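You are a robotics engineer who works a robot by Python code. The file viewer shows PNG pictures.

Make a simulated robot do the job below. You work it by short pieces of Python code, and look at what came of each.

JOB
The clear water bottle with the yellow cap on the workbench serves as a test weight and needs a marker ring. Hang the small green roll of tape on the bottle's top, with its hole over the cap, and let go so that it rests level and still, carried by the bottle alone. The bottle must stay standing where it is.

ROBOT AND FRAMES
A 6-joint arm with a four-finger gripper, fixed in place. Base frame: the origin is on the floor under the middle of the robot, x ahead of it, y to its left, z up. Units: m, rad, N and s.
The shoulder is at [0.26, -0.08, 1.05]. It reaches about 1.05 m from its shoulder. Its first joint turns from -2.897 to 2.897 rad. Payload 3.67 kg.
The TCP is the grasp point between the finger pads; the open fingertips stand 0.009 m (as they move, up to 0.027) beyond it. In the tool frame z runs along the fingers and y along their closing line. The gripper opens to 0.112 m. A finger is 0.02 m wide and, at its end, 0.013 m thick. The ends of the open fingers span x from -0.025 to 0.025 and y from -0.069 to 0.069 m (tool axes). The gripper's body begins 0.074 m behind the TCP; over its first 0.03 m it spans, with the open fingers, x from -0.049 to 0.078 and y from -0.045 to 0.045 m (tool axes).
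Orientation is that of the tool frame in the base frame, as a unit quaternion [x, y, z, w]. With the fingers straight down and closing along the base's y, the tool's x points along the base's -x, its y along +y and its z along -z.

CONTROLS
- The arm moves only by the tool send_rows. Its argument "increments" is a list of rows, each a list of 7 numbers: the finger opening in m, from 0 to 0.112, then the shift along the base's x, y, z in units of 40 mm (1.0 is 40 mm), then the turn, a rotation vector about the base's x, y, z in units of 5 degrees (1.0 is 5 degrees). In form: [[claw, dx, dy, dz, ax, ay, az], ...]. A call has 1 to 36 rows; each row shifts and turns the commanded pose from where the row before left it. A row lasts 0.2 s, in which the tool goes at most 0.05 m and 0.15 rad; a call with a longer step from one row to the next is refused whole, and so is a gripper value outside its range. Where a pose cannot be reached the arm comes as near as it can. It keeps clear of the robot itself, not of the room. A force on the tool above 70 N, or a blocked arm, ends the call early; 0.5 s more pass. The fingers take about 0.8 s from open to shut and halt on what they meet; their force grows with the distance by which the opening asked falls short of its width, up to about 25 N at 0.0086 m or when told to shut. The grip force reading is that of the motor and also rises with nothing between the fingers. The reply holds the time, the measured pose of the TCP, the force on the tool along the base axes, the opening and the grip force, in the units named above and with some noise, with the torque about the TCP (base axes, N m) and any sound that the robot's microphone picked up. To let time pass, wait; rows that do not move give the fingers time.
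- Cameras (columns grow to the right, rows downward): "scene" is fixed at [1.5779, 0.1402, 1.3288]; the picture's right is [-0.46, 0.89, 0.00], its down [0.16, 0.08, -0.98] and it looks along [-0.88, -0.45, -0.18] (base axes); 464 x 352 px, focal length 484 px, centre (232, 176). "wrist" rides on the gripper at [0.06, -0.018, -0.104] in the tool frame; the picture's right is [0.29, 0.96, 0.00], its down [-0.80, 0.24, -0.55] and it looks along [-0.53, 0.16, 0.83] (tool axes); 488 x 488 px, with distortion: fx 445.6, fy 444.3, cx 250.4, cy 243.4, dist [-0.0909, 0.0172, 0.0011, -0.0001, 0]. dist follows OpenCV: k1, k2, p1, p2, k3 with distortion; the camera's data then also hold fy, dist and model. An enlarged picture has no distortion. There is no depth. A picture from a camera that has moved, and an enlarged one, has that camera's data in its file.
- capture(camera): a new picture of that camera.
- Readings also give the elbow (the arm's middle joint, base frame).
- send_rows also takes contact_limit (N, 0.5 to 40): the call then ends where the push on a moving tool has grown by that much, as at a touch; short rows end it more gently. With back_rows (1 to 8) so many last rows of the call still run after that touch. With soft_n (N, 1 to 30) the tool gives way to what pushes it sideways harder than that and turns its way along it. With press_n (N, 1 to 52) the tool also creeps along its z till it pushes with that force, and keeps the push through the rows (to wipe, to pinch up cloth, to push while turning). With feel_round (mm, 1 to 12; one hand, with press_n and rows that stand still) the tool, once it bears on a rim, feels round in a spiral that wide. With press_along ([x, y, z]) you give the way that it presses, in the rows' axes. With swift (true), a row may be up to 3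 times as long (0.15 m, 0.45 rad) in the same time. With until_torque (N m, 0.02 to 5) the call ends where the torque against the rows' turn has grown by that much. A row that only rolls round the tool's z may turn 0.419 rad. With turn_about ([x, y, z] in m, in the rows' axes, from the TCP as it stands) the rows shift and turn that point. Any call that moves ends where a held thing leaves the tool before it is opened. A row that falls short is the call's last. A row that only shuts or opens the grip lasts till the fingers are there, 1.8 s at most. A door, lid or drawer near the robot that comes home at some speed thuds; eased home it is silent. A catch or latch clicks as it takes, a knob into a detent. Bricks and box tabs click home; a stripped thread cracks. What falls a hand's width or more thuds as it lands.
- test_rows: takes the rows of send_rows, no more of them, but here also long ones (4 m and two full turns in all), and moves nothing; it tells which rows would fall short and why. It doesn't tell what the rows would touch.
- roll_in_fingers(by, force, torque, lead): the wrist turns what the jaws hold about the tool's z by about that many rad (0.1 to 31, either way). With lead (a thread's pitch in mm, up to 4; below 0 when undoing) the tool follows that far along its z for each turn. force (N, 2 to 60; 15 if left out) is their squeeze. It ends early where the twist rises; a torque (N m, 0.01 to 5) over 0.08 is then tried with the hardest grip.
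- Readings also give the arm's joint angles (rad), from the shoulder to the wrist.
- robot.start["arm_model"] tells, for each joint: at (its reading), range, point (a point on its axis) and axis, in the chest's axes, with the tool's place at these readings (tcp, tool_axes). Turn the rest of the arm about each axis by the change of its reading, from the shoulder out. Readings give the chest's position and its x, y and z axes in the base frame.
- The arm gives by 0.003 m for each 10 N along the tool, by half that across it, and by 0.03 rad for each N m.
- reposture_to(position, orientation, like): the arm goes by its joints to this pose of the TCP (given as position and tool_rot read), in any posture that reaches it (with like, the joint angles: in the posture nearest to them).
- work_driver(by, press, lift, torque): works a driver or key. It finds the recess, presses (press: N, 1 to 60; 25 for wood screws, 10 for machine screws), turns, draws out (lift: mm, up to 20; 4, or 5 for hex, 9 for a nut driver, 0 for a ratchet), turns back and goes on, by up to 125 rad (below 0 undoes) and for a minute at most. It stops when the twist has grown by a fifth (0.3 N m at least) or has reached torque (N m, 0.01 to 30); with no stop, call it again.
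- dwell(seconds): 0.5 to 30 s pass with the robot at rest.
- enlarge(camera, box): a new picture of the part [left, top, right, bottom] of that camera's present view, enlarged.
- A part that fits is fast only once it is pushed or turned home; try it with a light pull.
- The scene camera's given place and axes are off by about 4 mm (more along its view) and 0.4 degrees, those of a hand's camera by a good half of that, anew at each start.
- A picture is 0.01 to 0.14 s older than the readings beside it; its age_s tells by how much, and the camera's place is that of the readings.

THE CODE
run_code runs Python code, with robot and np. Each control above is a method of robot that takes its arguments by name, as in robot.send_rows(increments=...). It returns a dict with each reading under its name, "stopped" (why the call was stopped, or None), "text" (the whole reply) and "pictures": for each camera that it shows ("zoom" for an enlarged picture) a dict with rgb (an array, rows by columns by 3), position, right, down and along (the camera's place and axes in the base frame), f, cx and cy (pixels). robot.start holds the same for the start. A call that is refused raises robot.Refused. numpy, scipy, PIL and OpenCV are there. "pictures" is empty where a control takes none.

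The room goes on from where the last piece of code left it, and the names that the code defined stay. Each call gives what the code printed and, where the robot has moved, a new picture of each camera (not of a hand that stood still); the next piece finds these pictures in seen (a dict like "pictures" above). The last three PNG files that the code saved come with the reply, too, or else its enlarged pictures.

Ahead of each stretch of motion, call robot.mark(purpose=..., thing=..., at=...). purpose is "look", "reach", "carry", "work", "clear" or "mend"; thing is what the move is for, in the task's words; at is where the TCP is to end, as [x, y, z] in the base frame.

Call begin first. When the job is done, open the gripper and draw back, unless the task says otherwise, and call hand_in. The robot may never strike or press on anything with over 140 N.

Request:
begin()

```text
The code runs in /workdir/runs/start0.
time: 0.0
position: [0.5009, -0.1346, 1.2904]
tool_rot: [0.001, 1.0, 0.001, -0.001]
wrist_force: [0.6, 0.5, 0.1]
torque: [-0.01, 0.0, 0.0]
opening: 0.1122
gripper_force: 0.0
joint angles: [-0.063, -0.415, 0.0, 1.894, 0.0, 1.663, 0.063]
elbow: [0.1253, -0.0877, 1.4551]
chest position: [0.2611, -0.0011, 1.0497]
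chest axes: [[1.0, 0.0, -0.0011], [0.0, 1.0, 0.0005], [0.0011, -0.0005, 1.0]]
at 0 s; pictures: scene, wrist
```

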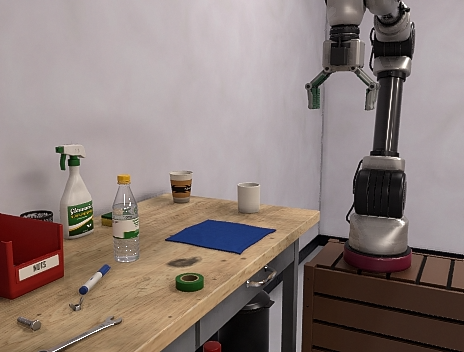

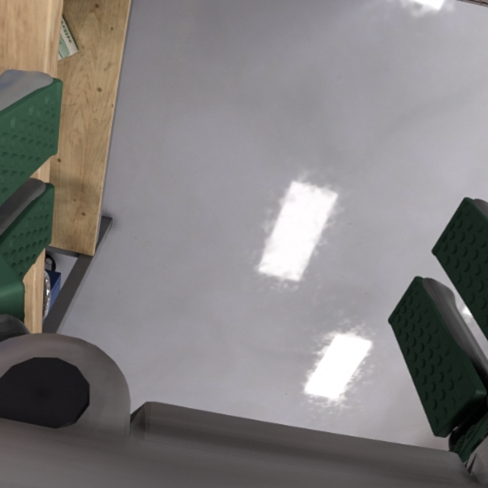

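```python
import numpy as np
from PIL import Image
print(robot.start.keys())
for k,v in robot.start.items():
    if k!='pictures': print(k, v)
for k,v in robot.start['pictures'].items():
    print(k,{a:b for a,b in v.items() if a!='rgb'})
r=robot.capture(camera='scene')
Image.fromarray(r['pictures']['scene']['rgb']).resize((1392,1056),Image.LANCZOS).save('s.png')
z1=robot.enlarge(camera='scene',box=[160,255,220,310])
Image.fromarray(z1['pictures']['zoom']['rgb']).save('z1.png')
z2=robot.enlarge(camera='scene',box=[75,168,175,268])
Image.fromarray(z2['pictures']['zoom']['rgb']).save('z2.png')
for z in (z1,z2):
    print({a:b for a,b in z['pictures']['zoom'].items() if a!='rgb'}, z['pictures']['zoom']['rgb'].shape)
```

```text
dict_keys(['stopped', 'text', 'time', 'position', 'tool_rot', 'wrist_force', 'torque', 'opening', 'gripper_force', 'joint angles', 'elbow', 'chest position', 'chest axes', 'pictures', 'arm_model'])
stopped None
text time: 0.0
position: [0.5009, -0.1346, 1.2904]
tool_rot: [0.001, 1.0, 0.001, -0.001]
wrist_force: [0.6, 0.5, 0.1]
torque: [-0.01, 0.0, 0.0]
opening: 0.1122
gripper_force: 0.0
joint angles: [-0.063, -0.415, 0.0, 1.894, 0.0, 1.663, 0.063]
elbow: [0.1253, -0.0877, 1.4551]
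chest position: [0.2611, -0.0011, 1.0497]
chest axes: [[1.0, 0.0, -0.0011], [0.0, 1.0, 0.0005], [0.0011, -0.0005, 1.0]]
time 0.0
position [0.5009, -0.1346, 1.2904]
tool_rot [0.001, 1.0, 0.001, -0.001]
wrist_force [0.6, 0.5, 0.1]
torque [-0.01, 0.0, 0.0]
opening 0.1122
gripper_force 0.0
joint angles [-0.063, -0.415, 0.0, 1.894, 0.0, 1.663, 0.063]
elbow [0.1253, -0.0877, 1.4551]
chest position [0.2611, -0.0011, 1.0497]
chest axes [[1.0, 0.0, -0.0011], [0.0, 1.0, 0.0005], [0.0011, -0.0005, 1.0]]
arm_model {'at': [-0.06248, -0.41574, 0.0, 1.89438, 0.00017, 1.66243, 0.06231], 'range': [[-2.86234, 2.86234], [-1.46608, 2.05949], [0.0, 0.0], [0.03491, 2.56563], [-2.86234, 2.86234], [-2.00713, 2.00713], [-3.00197, 3.00197]], 'point': [[-0.001, -0.0796, -0.1489], [-0.0011, -0.0795, 0.0011], [-0.0525, -0.0827, 0.1174], [-0.1359, -0.0877, 0.405], [-0.02, -0.0805, 0.4561], [0.2383, -0.1334, 0.4799], [0.2385, -0.1334, 0.4099]], 'axis': [[0.0011, -0.0005, -1.0], [-0.0625, 0.998, -0.0005], [0.0, 0.0, 0.0], [-0.0625, 0.998, -0.0005], [0.9937, 0.0623, 0.0931], [-0.0625, 0.998, -0.0003], [0.0015, -0.0002, -1.0]], 'slides': [False, False, False, False, False, False, False], 'tcp': [0.2387, -0.1334, 0.2434], 'tool_axes': [[-1.0, -0.0003, -0.0015], [-0.0003, 1.0, -0.0002], [0.0015, -0.0002, -1.0]]}
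scene {'position': array([1.5779, 0.1402, 1.3288]), 'right': array([-0.4551,  0.8904,  0.    ]), 'down': array([ 0.1628,  0.0832, -0.9831]), 'along': array([-0.8754, -0.4474, -0.1829]), 'f': 483.6, 'cx': 232.0, 'cy': 176.0, 'age_s': 0.025}
wrist {'position': array([ 0.442 , -0.1527,  1.3951]), 'right': array([-2.882e-01,  9.576e-01,  6.000e-04]), 'down': array([0.797 , 0.2395, 0.5545]), 'along': array([ 0.5307,  0.1603, -0.8322]), 'f': 445.6, 'cx': 250.4, 'cy': 243.4, 'fy': 444.3, 'dist': array([-0.0909,  0.0172,  0.0011, -0.0001,  0.    ]), 'model': 'radial', 'age_s': 0.025}
{'position': array([1.5779, 0.1402, 1.3288]), 'right': array([-0.4551,  0.8904,  0.    ]), 'down': array([ 0.1628,  0.0832, -0.9831]), 'along': array([-0.8754, -0.4474, -0.1829]), 'f': 3094.8, 'cx': 500.8, 'cy': -505.6, 'age_s': 0.025} (352, 464, 3)
{'position': array([1.5779, 0.1402, 1.3288]), 'right': array([-0.4551,  0.8904,  0.    ]), 'down': array([ 0.1628,  0.0832, -0.9831]), 'along': array([-0.8754, -0.4474, -0.1829]), 'f': 1702.1, 'cx': 608.6, 'cy': 28.2, 'age_s': 0.025} (352, 464, 3)
at 0 s; pictures: s.png, z1.png, z2.png
```

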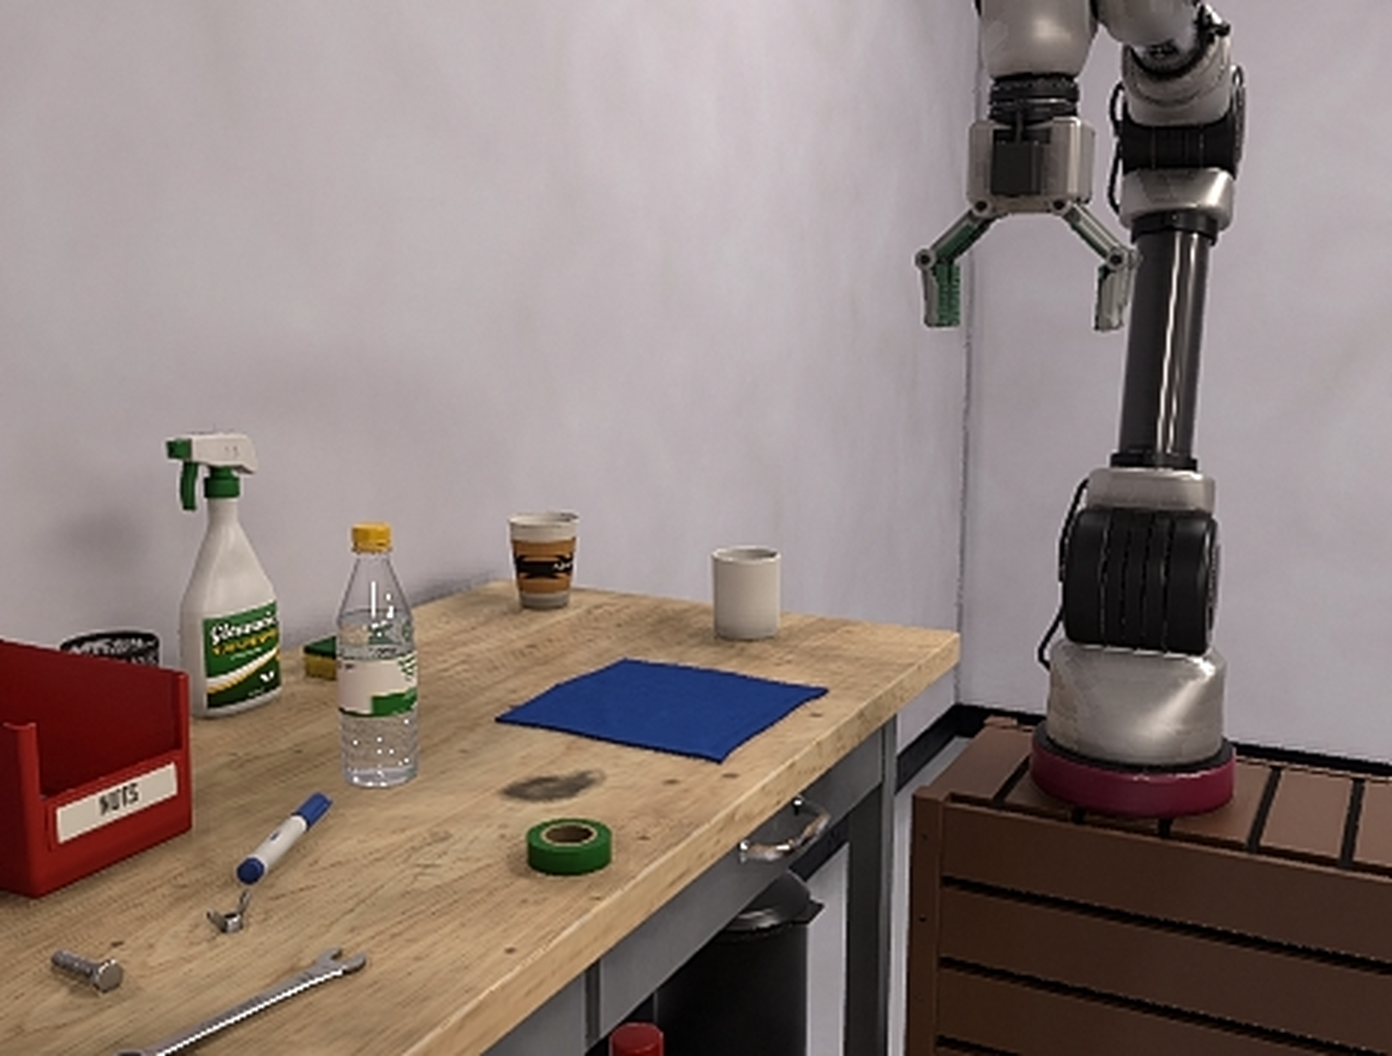

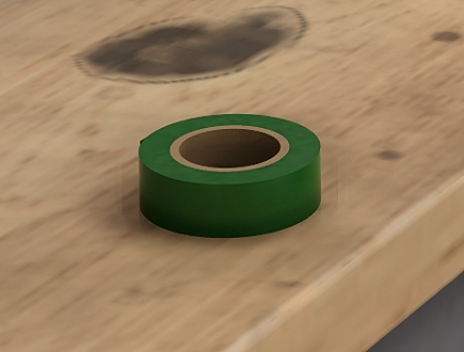

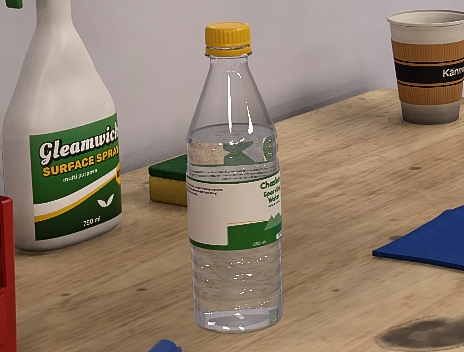

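```python
import cv2
def zoom(cam,box,name,scale=2):
    z=robot.enlarge(camera=cam,box=box)['pictures']['zoom']
    im=Image.fromarray(z['rgb']); im.resize((im.width*scale,im.height*scale),Image.LANCZOS).save(name)
    print(name,{a:b for a,b in z.items() if a!='rgb'}, z['rgb'].shape)
    return z
def ray(c,u,v):
    if 'dist' in c and c['dist'] is not None:
        K=np.array([[c['f'],0,c['cx']],[0,c.get('fy',c['f']),c['cy']],[0,0,1]])
        p=cv2.undistortPoints(np.array([[[u,v]]],float),K,np.array(c['dist']))[0,0]
    else:
        p=[(u-c['cx'])/c['f'],(v-c['cy'])/c['f']]
    d=np.array(c['along'])+p[0]*np.array(c['right'])+p[1]*np.array(c['down'])
    return np.array(c['position']),d/np.linalg.norm(d)
def onz(c,u,v,z):
    o,d=ray(c,u,v); return o+d*(z-o[2])/d[2]
def proj(c,P):
    P=np.atleast_2d(P)-np.array(c['position'])
    X=np.stack([P@np.array(c['right']),P@np.array(c['down']),P@np.array(c['along'])],1)
    if 'dist' in c and c['dist'] is not None:
        K=np.array([[c['f'],0,c['cx']],[0,c.get('fy',c['f']),c['cy']],[0,0,1]])
        return cv2.projectPoints(X,np.zeros(3),np.zeros(3),K,np.array(c['dist']))[0][:,0]
    return X[:,:2]/X[:,2:]*c['f']+[c['cx'],c['cy']]
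za=zoom('wrist',[0,0,160,160],'a.png')
zb=zoom('wrist',[0,200,160,360],'b.png')
zc=zoom('scene',[130,195,335,352],'c.png')
```

```text
a.png {'position': array([ 0.442 , -0.1527,  1.3951]), 'right': array([-2.882e-01,  9.576e-01,  6.000e-04]), 'down': array([0.797 , 0.2395, 0.5545]), 'along': array([ 0.5307,  0.1603, -0.8322]), 'f': 1245.3, 'cx': 741.7, 'cy': 723.6, 'age_s': 0.025} (488, 488, 3)
b.png {'position': array([ 0.442 , -0.1527,  1.3951]), 'right': array([-2.882e-01,  9.576e-01,  6.000e-04]), 'down': array([0.797 , 0.2395, 0.5545]), 'along': array([ 0.5307,  0.1603, -0.8322]), 'f': 1291.4, 'cx': 750.9, 'cy': 134.1, 'age_s': 0.025} (488, 488, 3)
c.png {'position': array([1.5779, 0.1402, 1.3288]), 'right': array([-0.4551,  0.8904,  0.    ]), 'down': array([ 0.1628,  0.0832, -0.9831]), 'along': array([-0.8754, -0.4474, -0.1829]), 'f': 1084.2, 'cx': 230.9, 'cy': -42.6, 'age_s': 0.025} (352, 464, 3)
at 0 s; pictures: a.png, b.png, c.png
```

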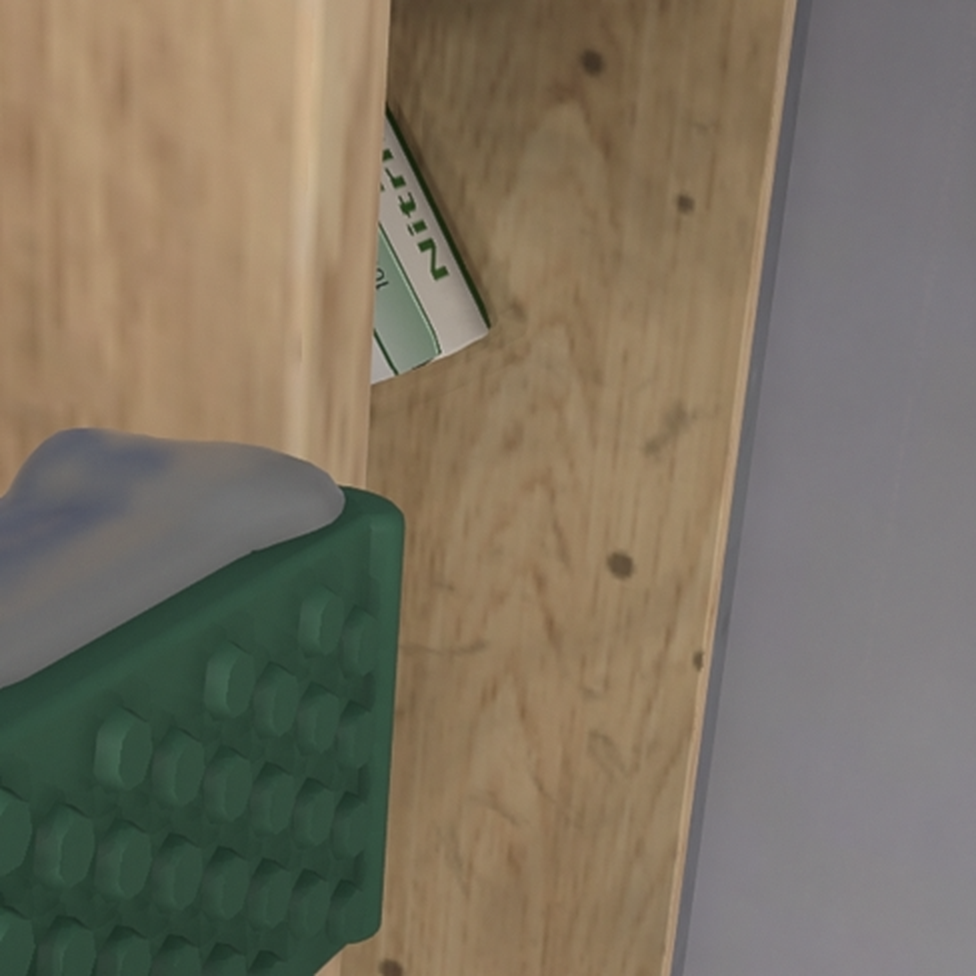

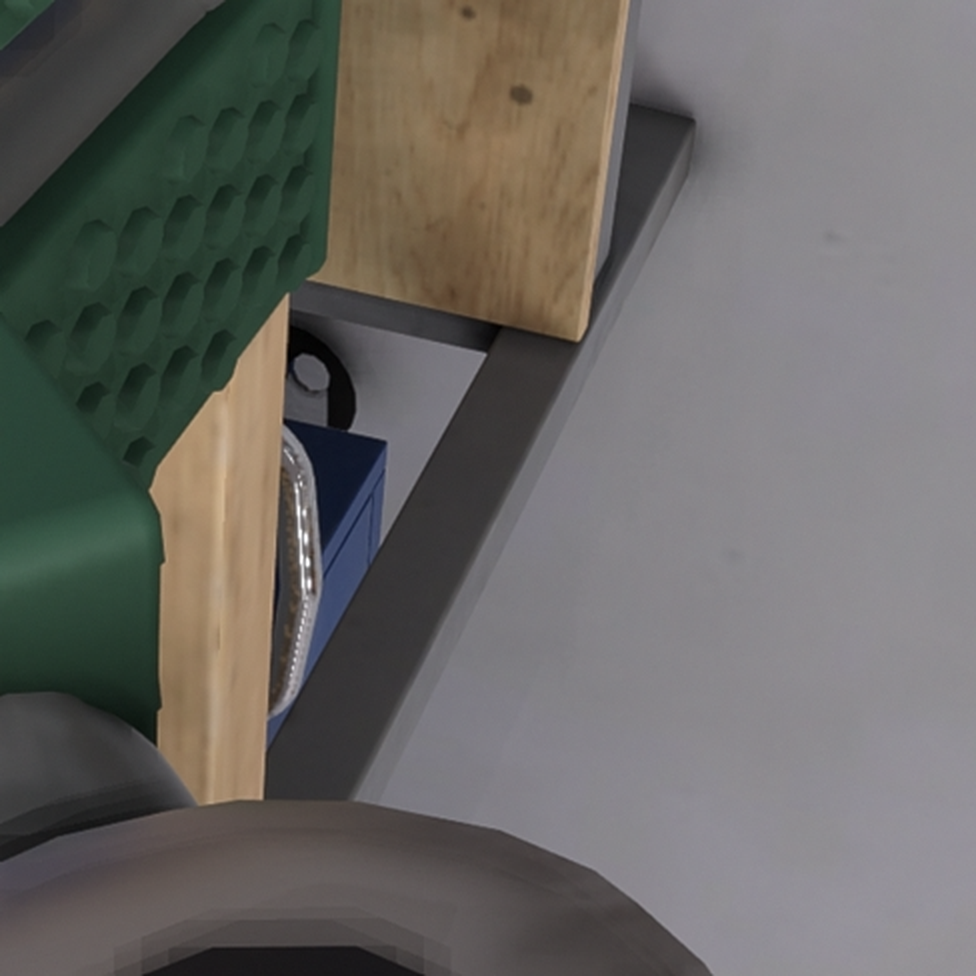

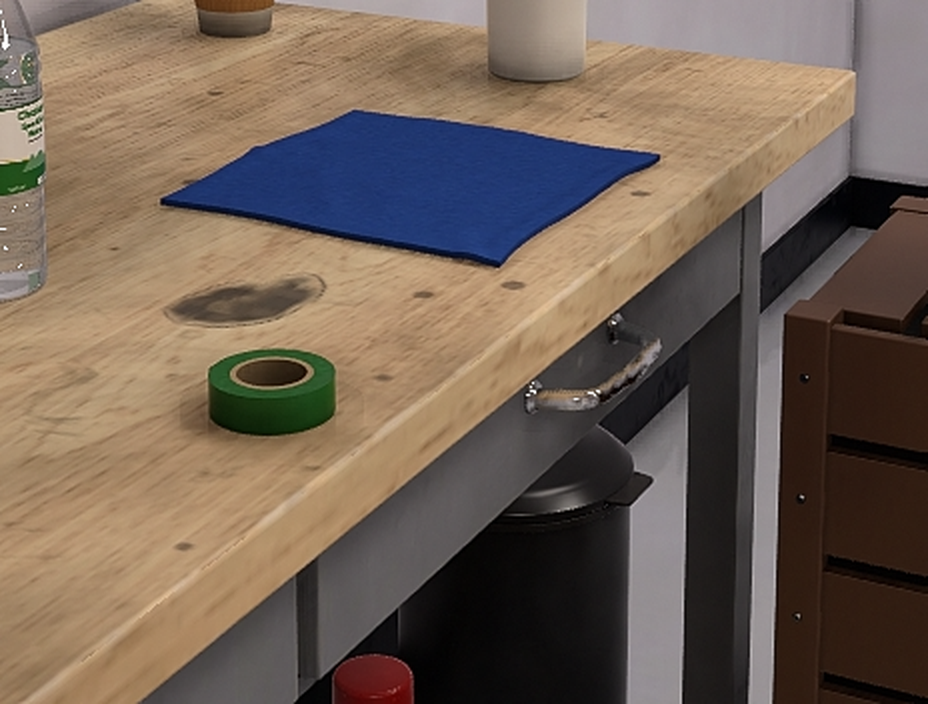

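```python
def plane(c1,p1,c2,p2):
    o,d1=ray(c1,*p1); _,d2=ray(c2,*p2)
    n=np.cross(d1,d2); n/=np.linalg.norm(n); return n,n@o
def isect(pa,pb):
    d=np.cross(pa[0],pb[0]); d/=np.linalg.norm(d)
    out=[]
    for x in (0.4,0.7,1.0):
        out.append(np.linalg.solve(np.array([pa[0],pb[0],[1,0,0]]),[pa[1],pb[1],x]))
    return d,np.array(out)
h=lambda u,v:(u/2,v/2)
print('top',isect(plane(za,h(312,10),zb,h(212,780)),plane(zc,h(850,73),zc,h(60,672))))
print('bottom',isect(plane(za,h(391,10),zb,h(265,780)),plane(zc,h(853,116),zc,h(140,702))))
Z1=z1['pictures']['zoom'];Z2=z2['pictures']['zoom']
for zt in (0.85,0.9,0.92,0.95,1.0):
    print(zt,onz(Z1,230,238,zt),onz(Z2,238,333,zt))
```

```text
top (array([-0.99998885,  0.00376045,  0.00285678]), array([[ 0.4       , -0.33710719,  0.8979393 ],
       [ 0.7       , -0.33823534,  0.89708225],
       [ 1.        , -0.33936349,  0.89622521]]))
bottom (array([-0.99999156,  0.00285892,  0.00295132]), array([[ 0.4       , -0.33734539,  0.85962029],
       [ 0.7       , -0.33820307,  0.85873489],
       [ 1.        , -0.33906075,  0.85784948]]))
0.85 [ 0.66801322 -0.43708418  0.85      ] [ 0.58126415 -0.69531543  0.85      ]
0.9 [ 0.76303064 -0.3767997   0.9       ] [ 0.68534058 -0.60806445  0.9       ]
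0.92 [ 0.8010376  -0.35268591  0.92      ] [ 0.72697115 -0.57316405  0.92      ]
0.95 [ 0.85804805 -0.31651522  0.95      ] [ 0.789417   -0.52081346  0.95      ]
1.0 [ 0.95306547 -0.25623074  1.        ] [ 0.89349343 -0.43356248  1.        ]
at 0 s; pictures: none, as the robot has not moved
```

```python
zr=zoom('scene',[169,267,211,297],'a.png')
zk=zoom('scene',[100,169,150,207],'b.png')
zf=zoom('scene',[100,232,152,270],'c.png')
```

```text
a.png {'position': array([1.5779, 0.1402, 1.3288]), 'right': array([-0.4551,  0.8904,  0.    ]), 'down': array([ 0.1628,  0.0832, -0.9831]), 'along': array([-0.8754, -0.4474, -0.1829]), 'f': 5342.1, 'cx': 696.0, 'cy': -995.0, 'age_s': 0.025} (352, 464, 3)
b.png {'position': array([1.5779, 0.1402, 1.3288]), 'right': array([-0.4551,  0.8904,  0.    ]), 'down': array([ 0.1628,  0.0832, -0.9831]), 'along': array([-0.8754, -0.4474, -0.1829]), 'f': 4479.3, 'cx': 1223.2, 'cy': 64.8, 'age_s': 0.025} (352, 464, 3)
c.png {'position': array([1.5779, 0.1402, 1.3288]), 'right': array([-0.4551,  0.8904,  0.    ]), 'down': array([ 0.1628,  0.0832, -0.9831]), 'along': array([-0.8754, -0.4474, -0.1829]), 'f': 4314.8, 'cx': 1177.8, 'cy': -493.2, 'age_s': 0.025} (352, 464, 3)
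at 0 s; pictures: a.png, b.png, c.png
```

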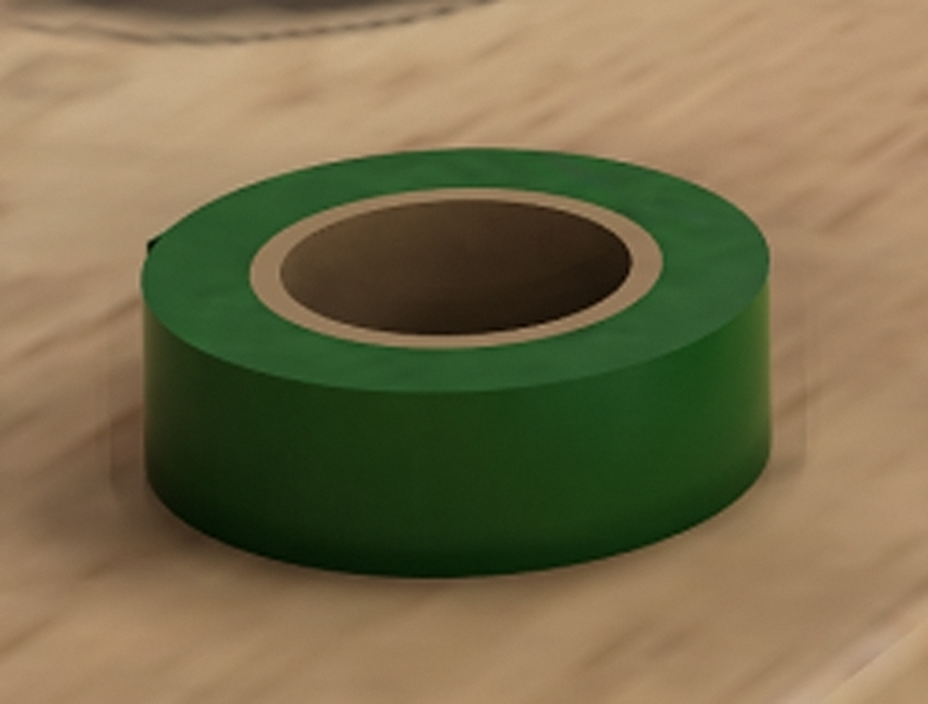

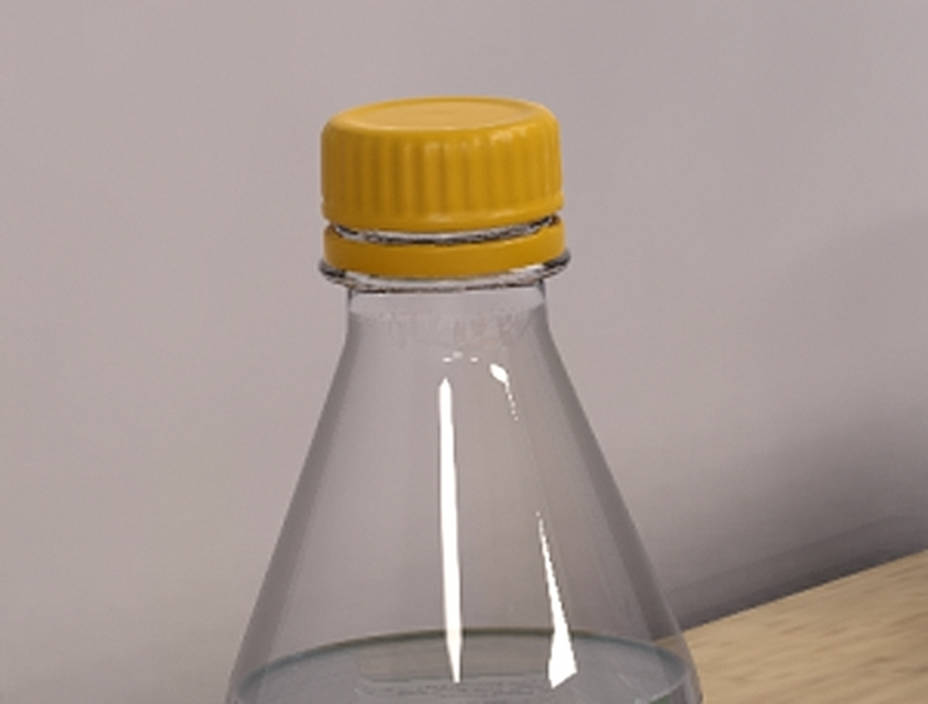

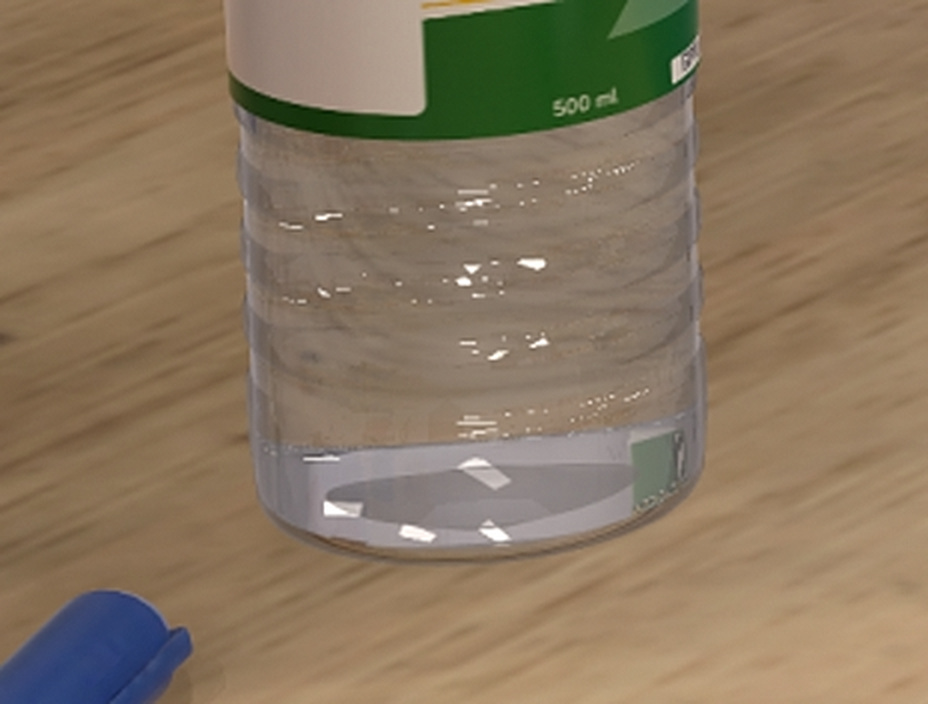

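```python
from scipy.optimize import least_squares
def circ_res(c,pts,x,y,z,r):
    P=np.array([onz(c,u,v,z) for u,v in pts]); return np.hypot(P[:,0]-x,P[:,1]-y)-r
H=lambda L:[(u/2,v/2) for u,v in L]
top=H([(141,280),(770,258),(470,148),(440,392),(250,365),(650,358),(250,187),(650,170)])
inn=H([(280,273),(633,262),(465,199),(448,335)])
bot=H([(146,470),(772,445),(440,578),(250,548),(650,545)])
for zt in (0.897,0.9):
    f=lambda p:np.r_[circ_res(zr,top,p[0],p[1],zt+p[3],p[2]),circ_res(zr,bot,p[0],p[1],zt,p[2]),circ_res(zr,inn,p[0],p[1],zt+p[3],p[4])]
    s=least_squares(f,[.737,-.39,.03,.02,.016]); print(zt,s.x,np.abs(s.fun).max())
    b=least_squares(lambda p:circ_res(zf,H([(262,505),(700,480),(470,562),(340,551),(620,540)]),p[0],p[1],zt+0.002,p[2]),[.66,-.63,.03]); print(b.x,b.fun)
    for name,(u,v) in dict(captop=(440,112),capL=(321,170),capR=(563,165),flL=(318,268),flR=(571,259),neckL=(348,305),neckR=(547,300)).items():
        o,d=ray(zk,u/2,v/2); t=((b.x[:2]-o[:2])@d[:2])/(d[:2]@d[:2]); P=o+t*d; print(name,P,np.hypot(*(P[:2]-b.x[:2])))
```

```text
0.897 [ 0.73099981 -0.39645497  0.03075599  0.01902506  0.01731571] 0.0005267600728969049
[ 0.65976036 -0.62713187  0.03051349] [ 0.00054372 -0.00059449 -0.00024592 -0.00075657  0.00105325]
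captop [ 0.65992681 -0.62733095  1.11411195] 0.0002595025018548008
capL [ 0.67012229 -0.63920054  1.10699452] 0.015906680445008023
capR [ 0.65003824 -0.61518998  1.10634459] 0.015398961696962888
flL [ 0.67074673 -0.63990745  1.09383006] 0.016849803228206076
flR [ 0.64968864 -0.61474866  1.09357776] 0.015961930196942618
neckL [ 0.66833302 -0.63716247  1.08864318] 0.013194833812868264
neckR [ 0.65176633 -0.61735898  1.08813902] 0.01262591506879573
0.9 [ 0.73688379 -0.39272647  0.03054231  0.01889288  0.0171954 ] 0.0005230996137089577
[ 0.66616896 -0.6217759   0.03030051] [ 0.00053993 -0.00059034 -0.0002442  -0.00075129  0.0010459 ]
captop [ 0.66633426 -0.62197359  1.11561047] 0.00025769182685350645
capL [ 0.67645857 -0.63376033  1.10854272] 0.015795652611884776
capR [ 0.65651471 -0.60991737  1.10789733] 0.015291476435992782
flL [ 0.67707865 -0.6344623   1.09547015] 0.01673219240672728
flR [ 0.65616755 -0.60947913  1.09521961] 0.01585051542102682
neckL [ 0.67468179 -0.63173649  1.09031947] 0.013102734644301952
neckR [ 0.65823073 -0.61207123  1.08981883] 0.012537785647756138
at 0 s; pictures: none, as the robot has not moved
```

```python
from scipy.spatial.transform import Rotation as Rot
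def Rdown(yaw): return Rot.from_euler('z',yaw,degrees=True)*Rot.from_quat([0,1,0,0])
def ease(n):
    t=np.linspace(0,1,n+1); return t*t*(3-2*t)
def rows_path(pts,R0,R1,g0,g1,vmax=0.042,nmin=2):
    # pts: Bezier control points; eased along arc length
    pts=np.array(pts,float); t=np.linspace(0,1,400)[:,None,None]
    P=np.repeat(pts[None],400,0)
    while P.shape[1]>1: P=P[:,:-1]*(1-t)+P[:,1:]*t
    P=P[:,0]; s=np.r_[0,np.cumsum(np.linalg.norm(np.diff(P,axis=0),axis=1))]
    rv=(R1*R0.inv()).as_rotvec()
    n=max(nmin,int(np.ceil(1.5*s[-1]/vmax)),int(np.ceil(1.5*np.linalg.norm(rv)/0.13)))
    e=ease(n); Q=np.stack([np.interp(e*s[-1],s,P[:,i]) for i in range(3)],1)
    return [[float(g0+(g1-g0)*e[i+1])]+list((Q[i+1]-Q[i])/0.04)+list(np.degrees(rv*(e[i+1]-e[i]))/5) for i in range(n)]
def show(r): print(r['text'])
last=robot.start
p0=np.array(last['position']); R0=Rot.from_quat(last['tool_rot'])
YAW=-50; RT=Rdown(YAW)
goal=np.array([0.722,-0.385,1.05])
rows=rows_path([p0,[0.66,-0.31,1.22],goal],R0,RT,0.112,0.088)
print(len(rows)); print(robot.test_rows(increments=rows)['text'])
robot.mark(purpose='reach',thing='small green roll of tape',at=[0.731,-0.396,0.926])
last=robot.send_rows(increments=rows); show(last)
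views=[]
```

```text
16
every row is in reach
time: 4.4
position: [0.7206, -0.3831, 1.0516]
tool_rot: [0.42, 0.907, -0.002, 0.001]
wrist_force: [0.2, -0.5, -0.3]
torque: [0.0, 0.0, 0.02]
opening: 0.0885
gripper_force: 0.1
joint angles: [0.454, 0.375, 0.0, 1.681, -0.005, 1.082, 0.415]
elbow: [0.434, -0.1634, 1.4319]
joints allow a turn about the tool's z of: [2.443, -3.316]
chest position: [0.2609, -0.0021, 1.0486]
chest axes: [[1.0, 0.0, -0.0015], [0.0, 1.0, 0.001], [0.0015, -0.001, 1.0]]
at 4 s; pictures: scene, wrist
```

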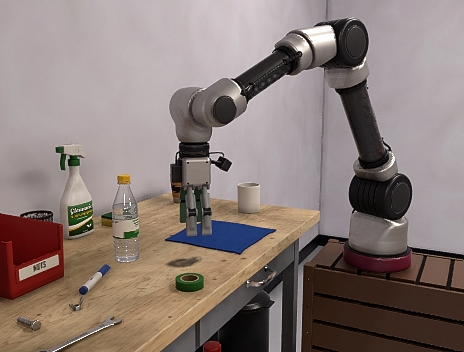

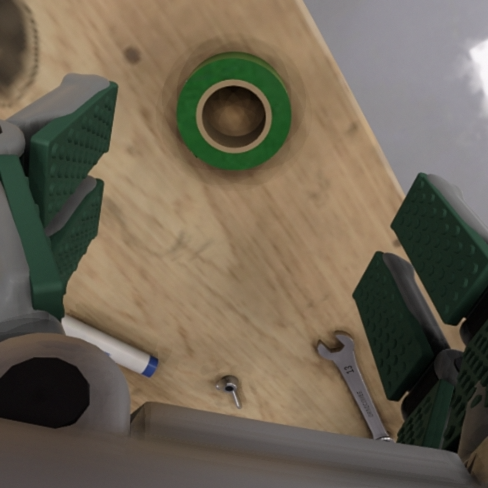

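```python
r=robot.capture(camera='wrist'); show(r)
w1=zoom('wrist',[164,42,304,182],'a.png')
from scipy.ndimage import map_coordinates, gaussian_filter
def circ_pts(C,r,n=None,N=90):
    n=np.array([0,0,1.]) if n is None else np.array(n)/np.linalg.norm(n)
    a=np.cross([0,1,0],n); a/=np.linalg.norm(a); b=np.cross(n,a)
    th=np.linspace(0,2*np.pi,N,endpoint=False)
    return np.array(C)+r*(np.cos(th)[:,None]*a+np.sin(th)[:,None]*b)
def edges(c,feat,C,r,win,sign,n=None,N=90,thr=0):
    # radial edge search in the picture about the projected circle
    A=proj(c,circ_pts(C,r-win,n,N)); B=proj(c,circ_pts(C,r+win,n,N))
    F=gaussian_filter(feat,0.8); t=np.linspace(0,1,121); out=[]
    for a,b in zip(A,B):
        L=a+t[:,None]*(b-a)
        if L.min()<1 or L[:,0].max()>F.shape[1]-2 or L[:,1].max()>F.shape[0]-2: continue
        v=map_coordinates(F,[L[:,1]-0.5,L[:,0]-0.5],order=3); g=sign*np.gradient(v)/(np.linalg.norm(b-a)/120)
        i=g.argmax()
        if 3<i<117 and g[i]>thr: out.append(L[i])
    return np.array(out)
def overlay(c,name,ptsets,scale=2):
    im=cv2.resize(np.ascontiguousarray(c['rgb']),None,fx=scale,fy=scale,interpolation=cv2.INTER_CUBIC)
    cols=[(255,0,0),(0,0,255),(255,255,0),(255,0,255),(0,255,255)]
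    for k,S in enumerate(ptsets):
        for u,v in S: cv2.circle(im,(int(round(u*scale-.5)),int(round(v*scale-.5))),1,cols[k%5],-1)
    Image.fromarray(im).save(name)
def green(c):
    a=c['rgb'].astype(float); return a[...,1]-a[...,0]
def lum(c): return c['rgb'].astype(float)[...,0]
print(onz(r['pictures']['wrist'],234,116,0.916))
C0=onz(r['pictures']['wrist'],234,116,0.916)
e1=edges(w1,green(w1),C0,0.0203,0.003,+1); e1i=edges(w1,lum(w1),C0,0.0172,0.002,+1)
overlay(w1,'b.png',[e1,e1i])
for e in (e1,e1i):
    s=least_squares(lambda p:circ_res(w1,e,p[0],p[1],0.916,p[2]),[C0[0],C0[1],.02],loss='soft_l1',f_scale=2e-4); print(s.x,s.fun.std())
```

```text
taken
a.png {'position': array([ 0.6701, -0.3478,  1.1556]), 'right': array([ 0.5447,  0.8387, -0.0032]), 'down': array([ 0.6978, -0.451 ,  0.5565]), 'along': array([ 0.4652, -0.3053, -0.8308]), 'f': 1498.0, 'cx': 300.5, 'cy': 695.4, 'age_s': 0.048} (488, 488, 3)
[ 0.72885639 -0.39756922  0.916     ]
[ 0.72965682 -0.39817209  0.0207509 ] 1.8270804548808973e-05
[ 0.72966182 -0.39817425  0.01760299] 1.8671975623908343e-05
at 4 s; pictures: a.png, b.png
```

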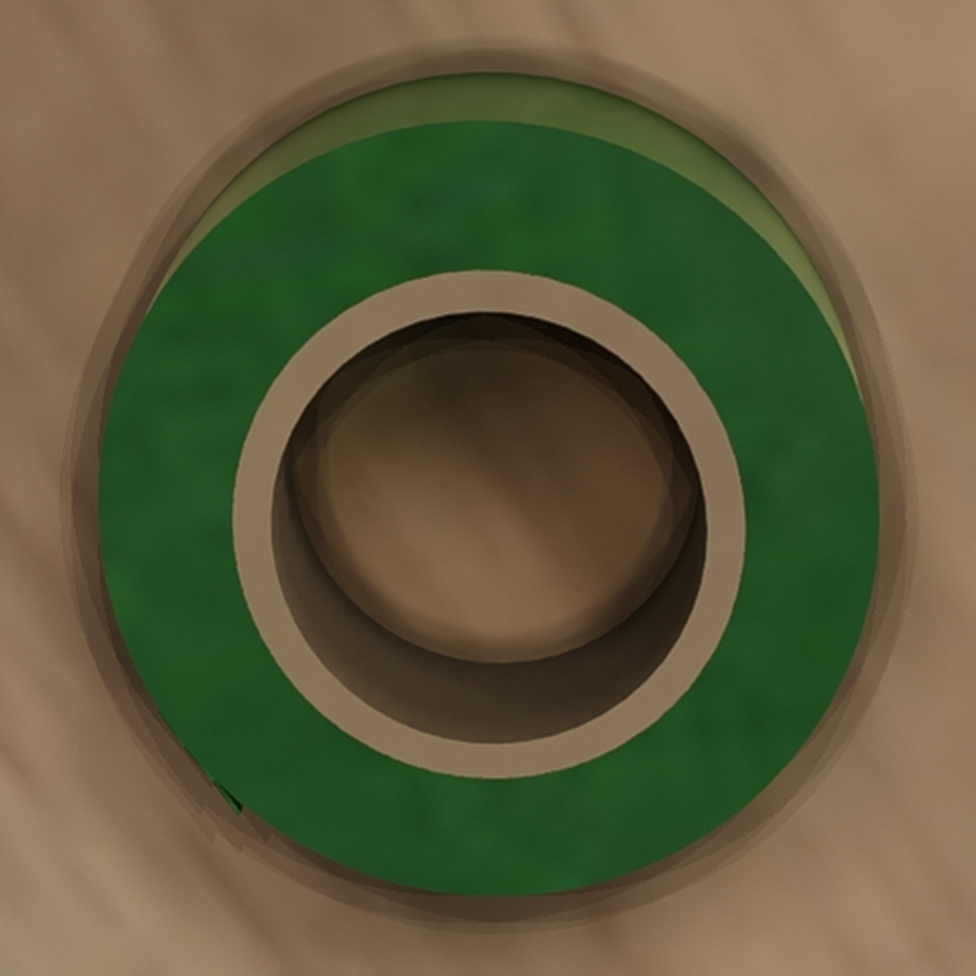

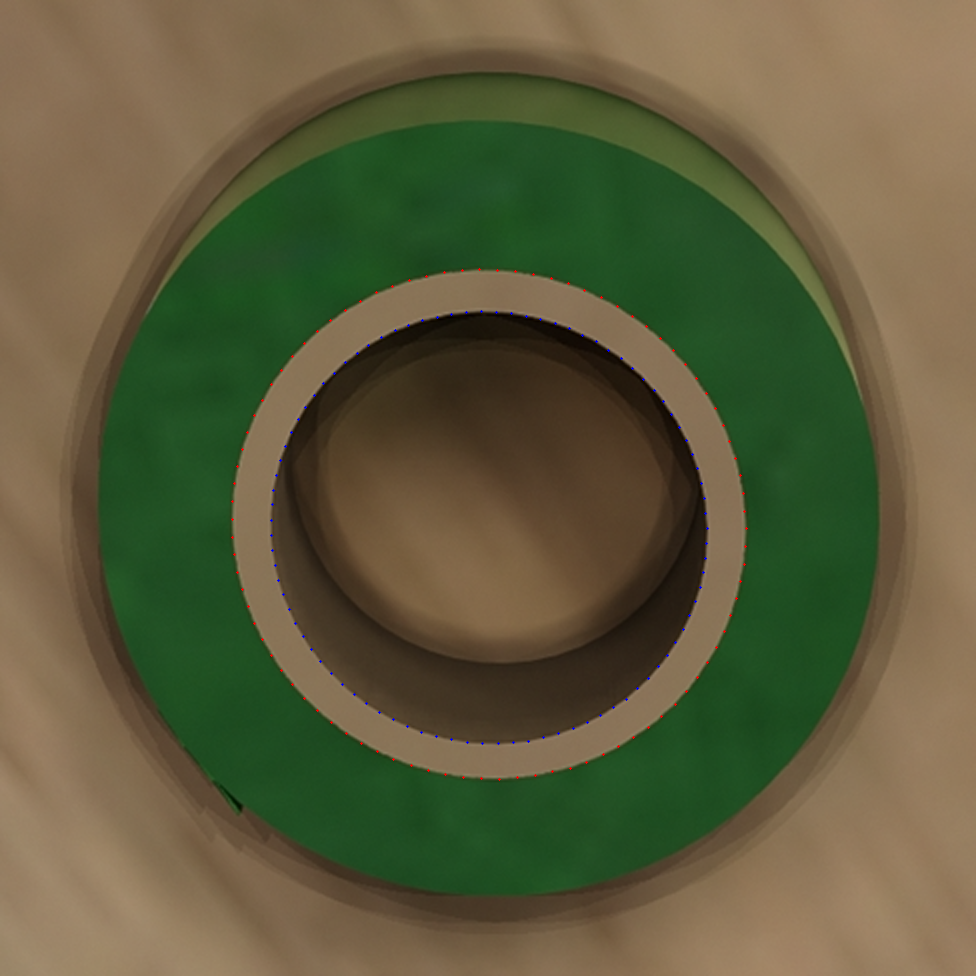

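```python
S=robot.start; cw=S['pictures']['wrist']; Rs=Rot.from_quat(S['tool_rot']).as_matrix()
def camR(c): return np.stack([c['right'],c['down'],c['along']],1)
print(Rs.T@(cw['position']-np.array(S['position'])), Rs.T@camR(cw))
cl=last['pictures']['wrist']; Rl=Rot.from_quat(last['tool_rot']).as_matrix()
print(Rl.T@(cl['position']-np.array(last['position'])), Rl.T@camR(cl))
print(cl['position'],seen['wrist']['position'],w1['position'])
cmd=goal.copy()
goal=np.array([0.7297,-0.3982,0.965])
rows=rows_path([cmd,goal],RT,RT,0.088,0.088,vmax=0.03)
last=robot.send_rows(increments=rows); show(last); cmd=goal.copy()
```

```text
[ 0.05907321 -0.01800866 -0.10461814] [[ 0.29011333 -0.79540819 -0.53204366]
 [ 0.95702039  0.24220252  0.15969909]
 [ 0.00189293 -0.55561071  0.83145726]]
Traceback (most recent call last):
  File "code8", line 5, in <module>
    cl=last['pictures']['wrist']; Rl=Rot.from_quat(last['tool_rot']).as_matrix()
       ~~~~~~~~~~~~~~~~^^^^^^^^^
KeyError: 'wrist'
at 4 s; pictures: none, as the robot has not moved
```

```python
camT=np.array([0.06,-0.018,-0.104]); camRt=Rot.from_matrix(Rs.T@camR(cw))
def tcp_from(c):
    R=Rot.from_matrix(camR(c))*camRt.inv(); return c['position']-R.apply(camT),R
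for c in (cw,seen['wrist'],w1):
    p,R=tcp_from(c); print(p,R.as_quat(),np.degrees((R*RT.inv()).as_rotvec()))
cmd=np.array([0.722,-0.385,1.05])
goal=np.array([0.7297,-0.3982,0.965])
rows=rows_path([cmd,goal],RT,RT,0.088,0.088,vmax=0.03)
last=robot.send_rows(increments=rows); show(last); cmd=goal.copy()
```

```text
[ 0.501828   -0.13461174  1.29101626] [ 9.999985e-04  9.999985e-01  9.999985e-04 -9.999985e-04] [ 0.15720203  0.05721686 49.88537436]
[ 0.72255705 -0.38225004  1.05166996] [ 4.21552260e-01  9.06803687e-01 -7.47200439e-04  4.54852353e-04] [-0.09962851 -0.01105301  0.1347256 ]
[ 0.72255705 -0.38225004  1.05166996] [ 4.21552260e-01  9.06803687e-01 -7.47200439e-04  4.54852353e-04] [-0.09962851 -0.01105301  0.1347256 ]
time: 5.9
position: [0.7292, -0.3994, 0.9667]
tool_rot: [0.42, 0.907, -0.002, 0.0]
wrist_force: [0.5, 1.0, 0.3]
torque: [0.01, -0.01, -0.02]
opening: 0.0885
gripper_force: 0.0
joint angles: [0.471, 0.499, 0.0, 1.731, -0.005, 0.909, 0.4]
elbow: [0.4695, -0.1881, 1.4018]
joints allow a turn about the tool's z of: [2.618, -3.316]
chest position: [0.2609, -0.0022, 1.0486]
chest axes: [[1.0, 0.0, -0.0016], [0.0, 1.0, 0.0012], [0.0016, -0.0012, 1.0]]
at 6 s; pictures: scene, wrist
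```

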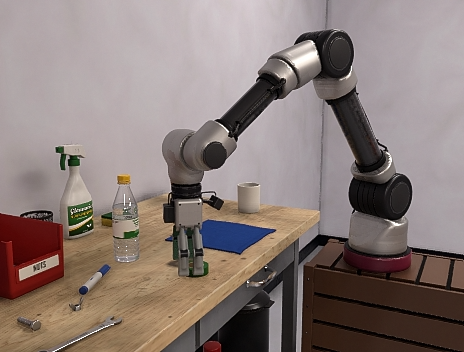

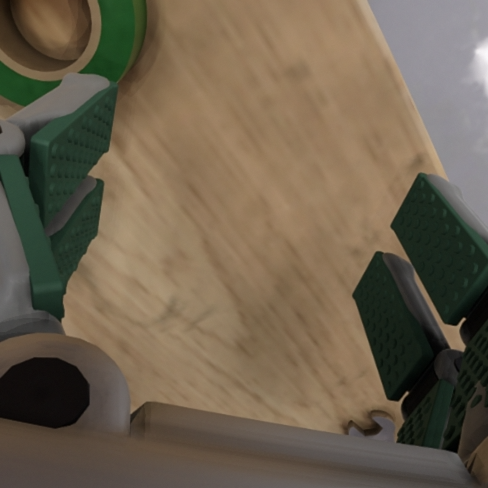

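```python
za=zoom('scene',[150,225,240,305],'a.png')
wb=zoom('wrist',[0,0,170,170],'b.png')
r=robot.capture(camera='scene')
Image.fromarray(r['pictures']['scene']['rgb']).resize((1392,1056),Image.LANCZOS).save('s.png')
print(onz(seen['wrist'],45,18,0.916))
```

```text
a.png {'position': array([1.5779, 0.1402, 1.3288]), 'right': array([-0.4551,  0.8904,  0.    ]), 'down': array([ 0.1628,  0.0832, -0.9831]), 'along': array([-0.8754, -0.4474, -0.1829]), 'f': 2127.6, 'cx': 394.8, 'cy': -215.6, 'age_s': 0.022} (352, 464, 3)
b.png {'position': array([ 0.6766, -0.3622,  1.0704]), 'right': array([ 0.5445,  0.8387, -0.0041]), 'down': array([ 0.6989, -0.451 ,  0.555 ]), 'along': array([ 0.4637, -0.3051, -0.8318]), 'f': 1176.0, 'cx': 700.6, 'cy': 683.3, 'age_s': 0.022} (488, 488, 3)
[ 0.65331162 -0.42669888  0.916     ]
at 6 s; pictures: a.png, b.png, s.png
```

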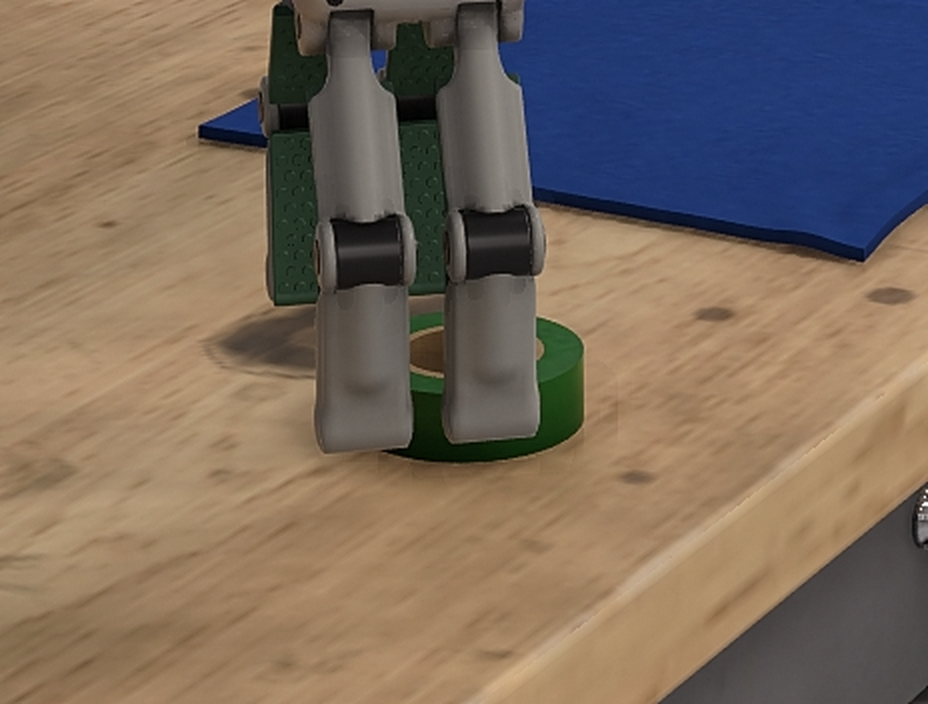

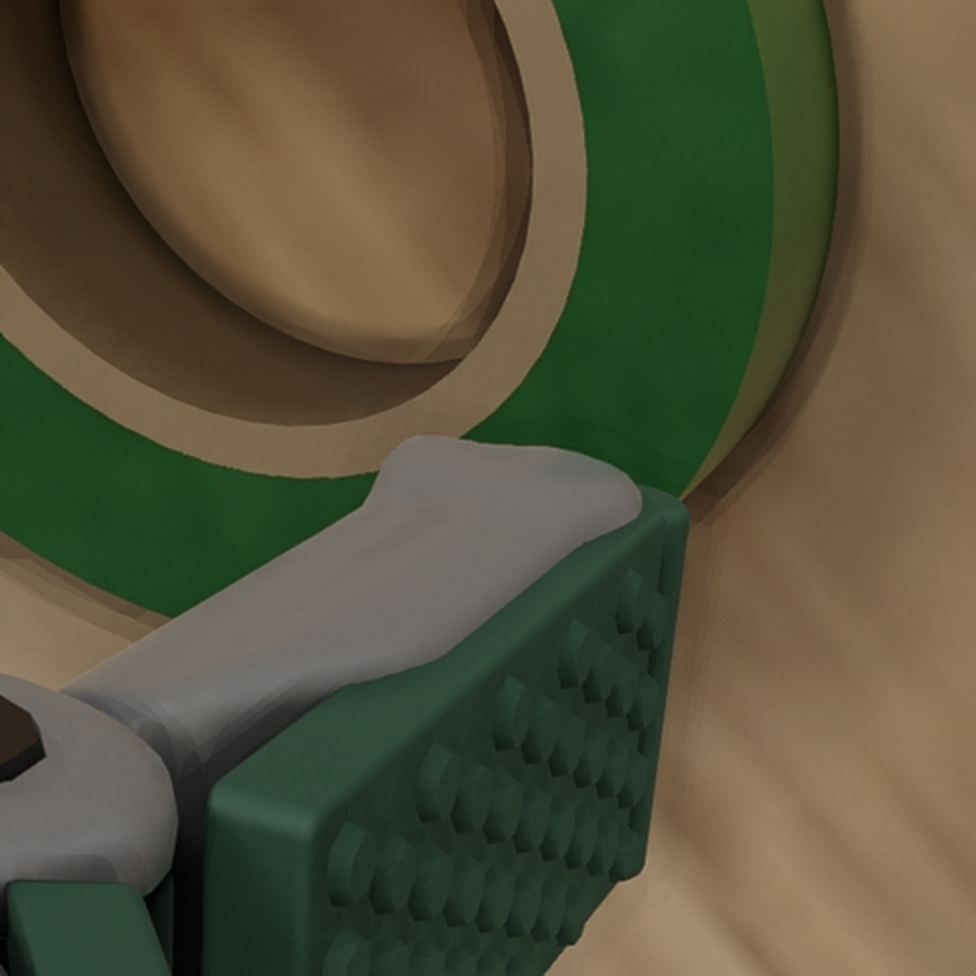

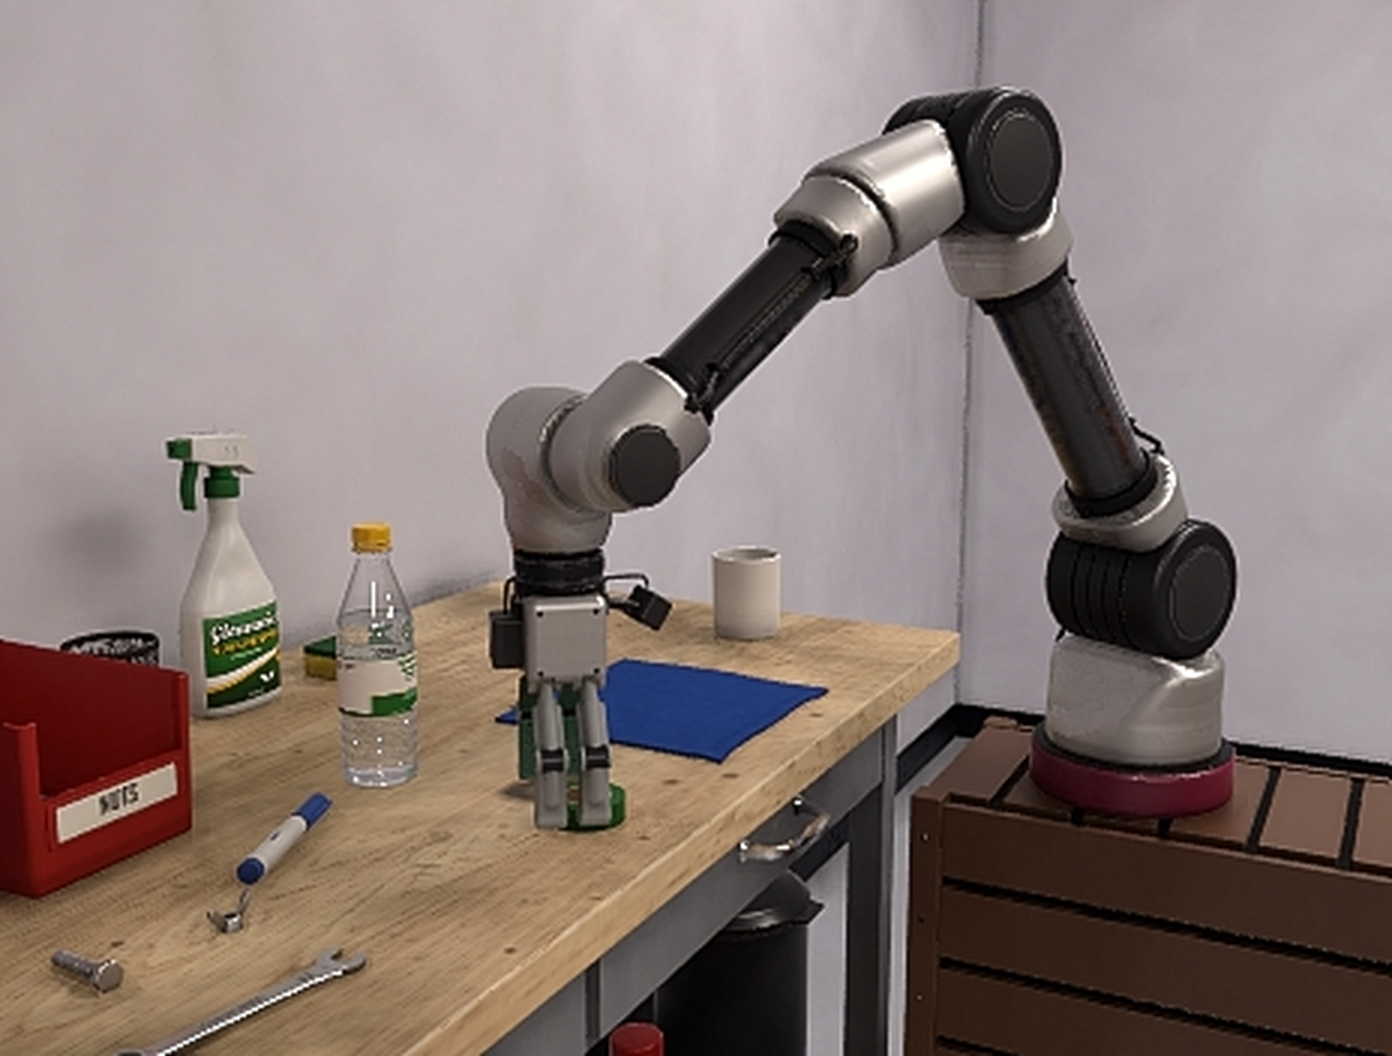

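```python
def fitc(c,e,z,C0,r0):
    s=least_squares(lambda p:circ_res(c,e,p[0],p[1],z,p[2]),[C0[0],C0[1],r0],loss='soft_l1',f_scale=1e-4); return s.x,np.median(np.abs(s.fun)),len(e)
pts=H([(552,0),(586,180),(540,340),(300,478),(100,415),(0,335)])
x,_,_=fitc(wb,pts,0.916,[.653,-.427],.02); print(x)
C1=[x[0],x[1],0.916]
e2=edges(wb,green(wb),C1,x[2],0.001,+1,N=180,thr=3); e2i=edges(wb,lum(wb),C1,x[2]*0.8483,0.001,+1,N=180,thr=3)
print(fitc(wb,e2,0.916,C1,.02),fitc(wb,e2i,0.916,C1,.02))
overlay(wb,'b.png',[e2,e2i])
# roll in the scene picture
print(fitc(za,H([(584,410),(550,445),(470,462),(400,458)]),0.897,C1,.03))
overlay(za,'a.png',[proj(za,circ_pts(C1,0.031)),proj(za,circ_pts([C1[0],C1[1],0.897],0.031))])
# fingertips
p=np.array(last['position']);R=Rot.from_quat(last['tool_rot'])
for y in (0.057,-0.044):
  for z in (0.009,0.015,0.021,0.027):
    print(y,z,np.round(proj(za,p+R.apply([[-0.025,y,z],[0.025,y,z]]))*2).tolist())
wb2=robot.enlarge(camera='wrist',box=[0,0,170,170])['pictures']['zoom']
print(fitc(wb2,edges(wb2,green(wb2),C1,x[2],0.001,+1,N=180,thr=3),0.916,C1,.02))
```

```text
[ 0.65086714 -0.42849889  0.02119099]
(array([ 0.65117747, -0.42843775,  0.02104236]), np.float64(9.884305733492277e-06), 71) (array([ 0.65122781, -0.42844083,  0.01786431]), np.float64(1.139159645483119e-05), 80)
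(array([ 0.65567038, -0.43027065,  0.03309337]), np.float64(6.171973544444667e-05), 4)
0.057 0.009 [[337.0, 397.0], [548.0, 379.0]]
0.057 0.015 [[337.0, 421.0], [549.0, 403.0]]
0.057 0.021 [[338.0, 446.0], [549.0, 427.0]]
0.057 0.027 [[338.0, 470.0], [549.0, 451.0]]
-0.044 0.009 [[287.0, 252.0], [480.0, 237.0]]
-0.044 0.015 [[287.0, 274.0], [480.0, 259.0]]
-0.044 0.021 [[288.0, 297.0], [481.0, 281.0]]
-0.044 0.027 [[288.0, 319.0], [481.0, 303.0]]
(array([ 0.65116952, -0.42843765,  0.02104919]), np.float64(8.939639324228449e-06), 71)
at 6 s; pictures: b.png, a.png
```

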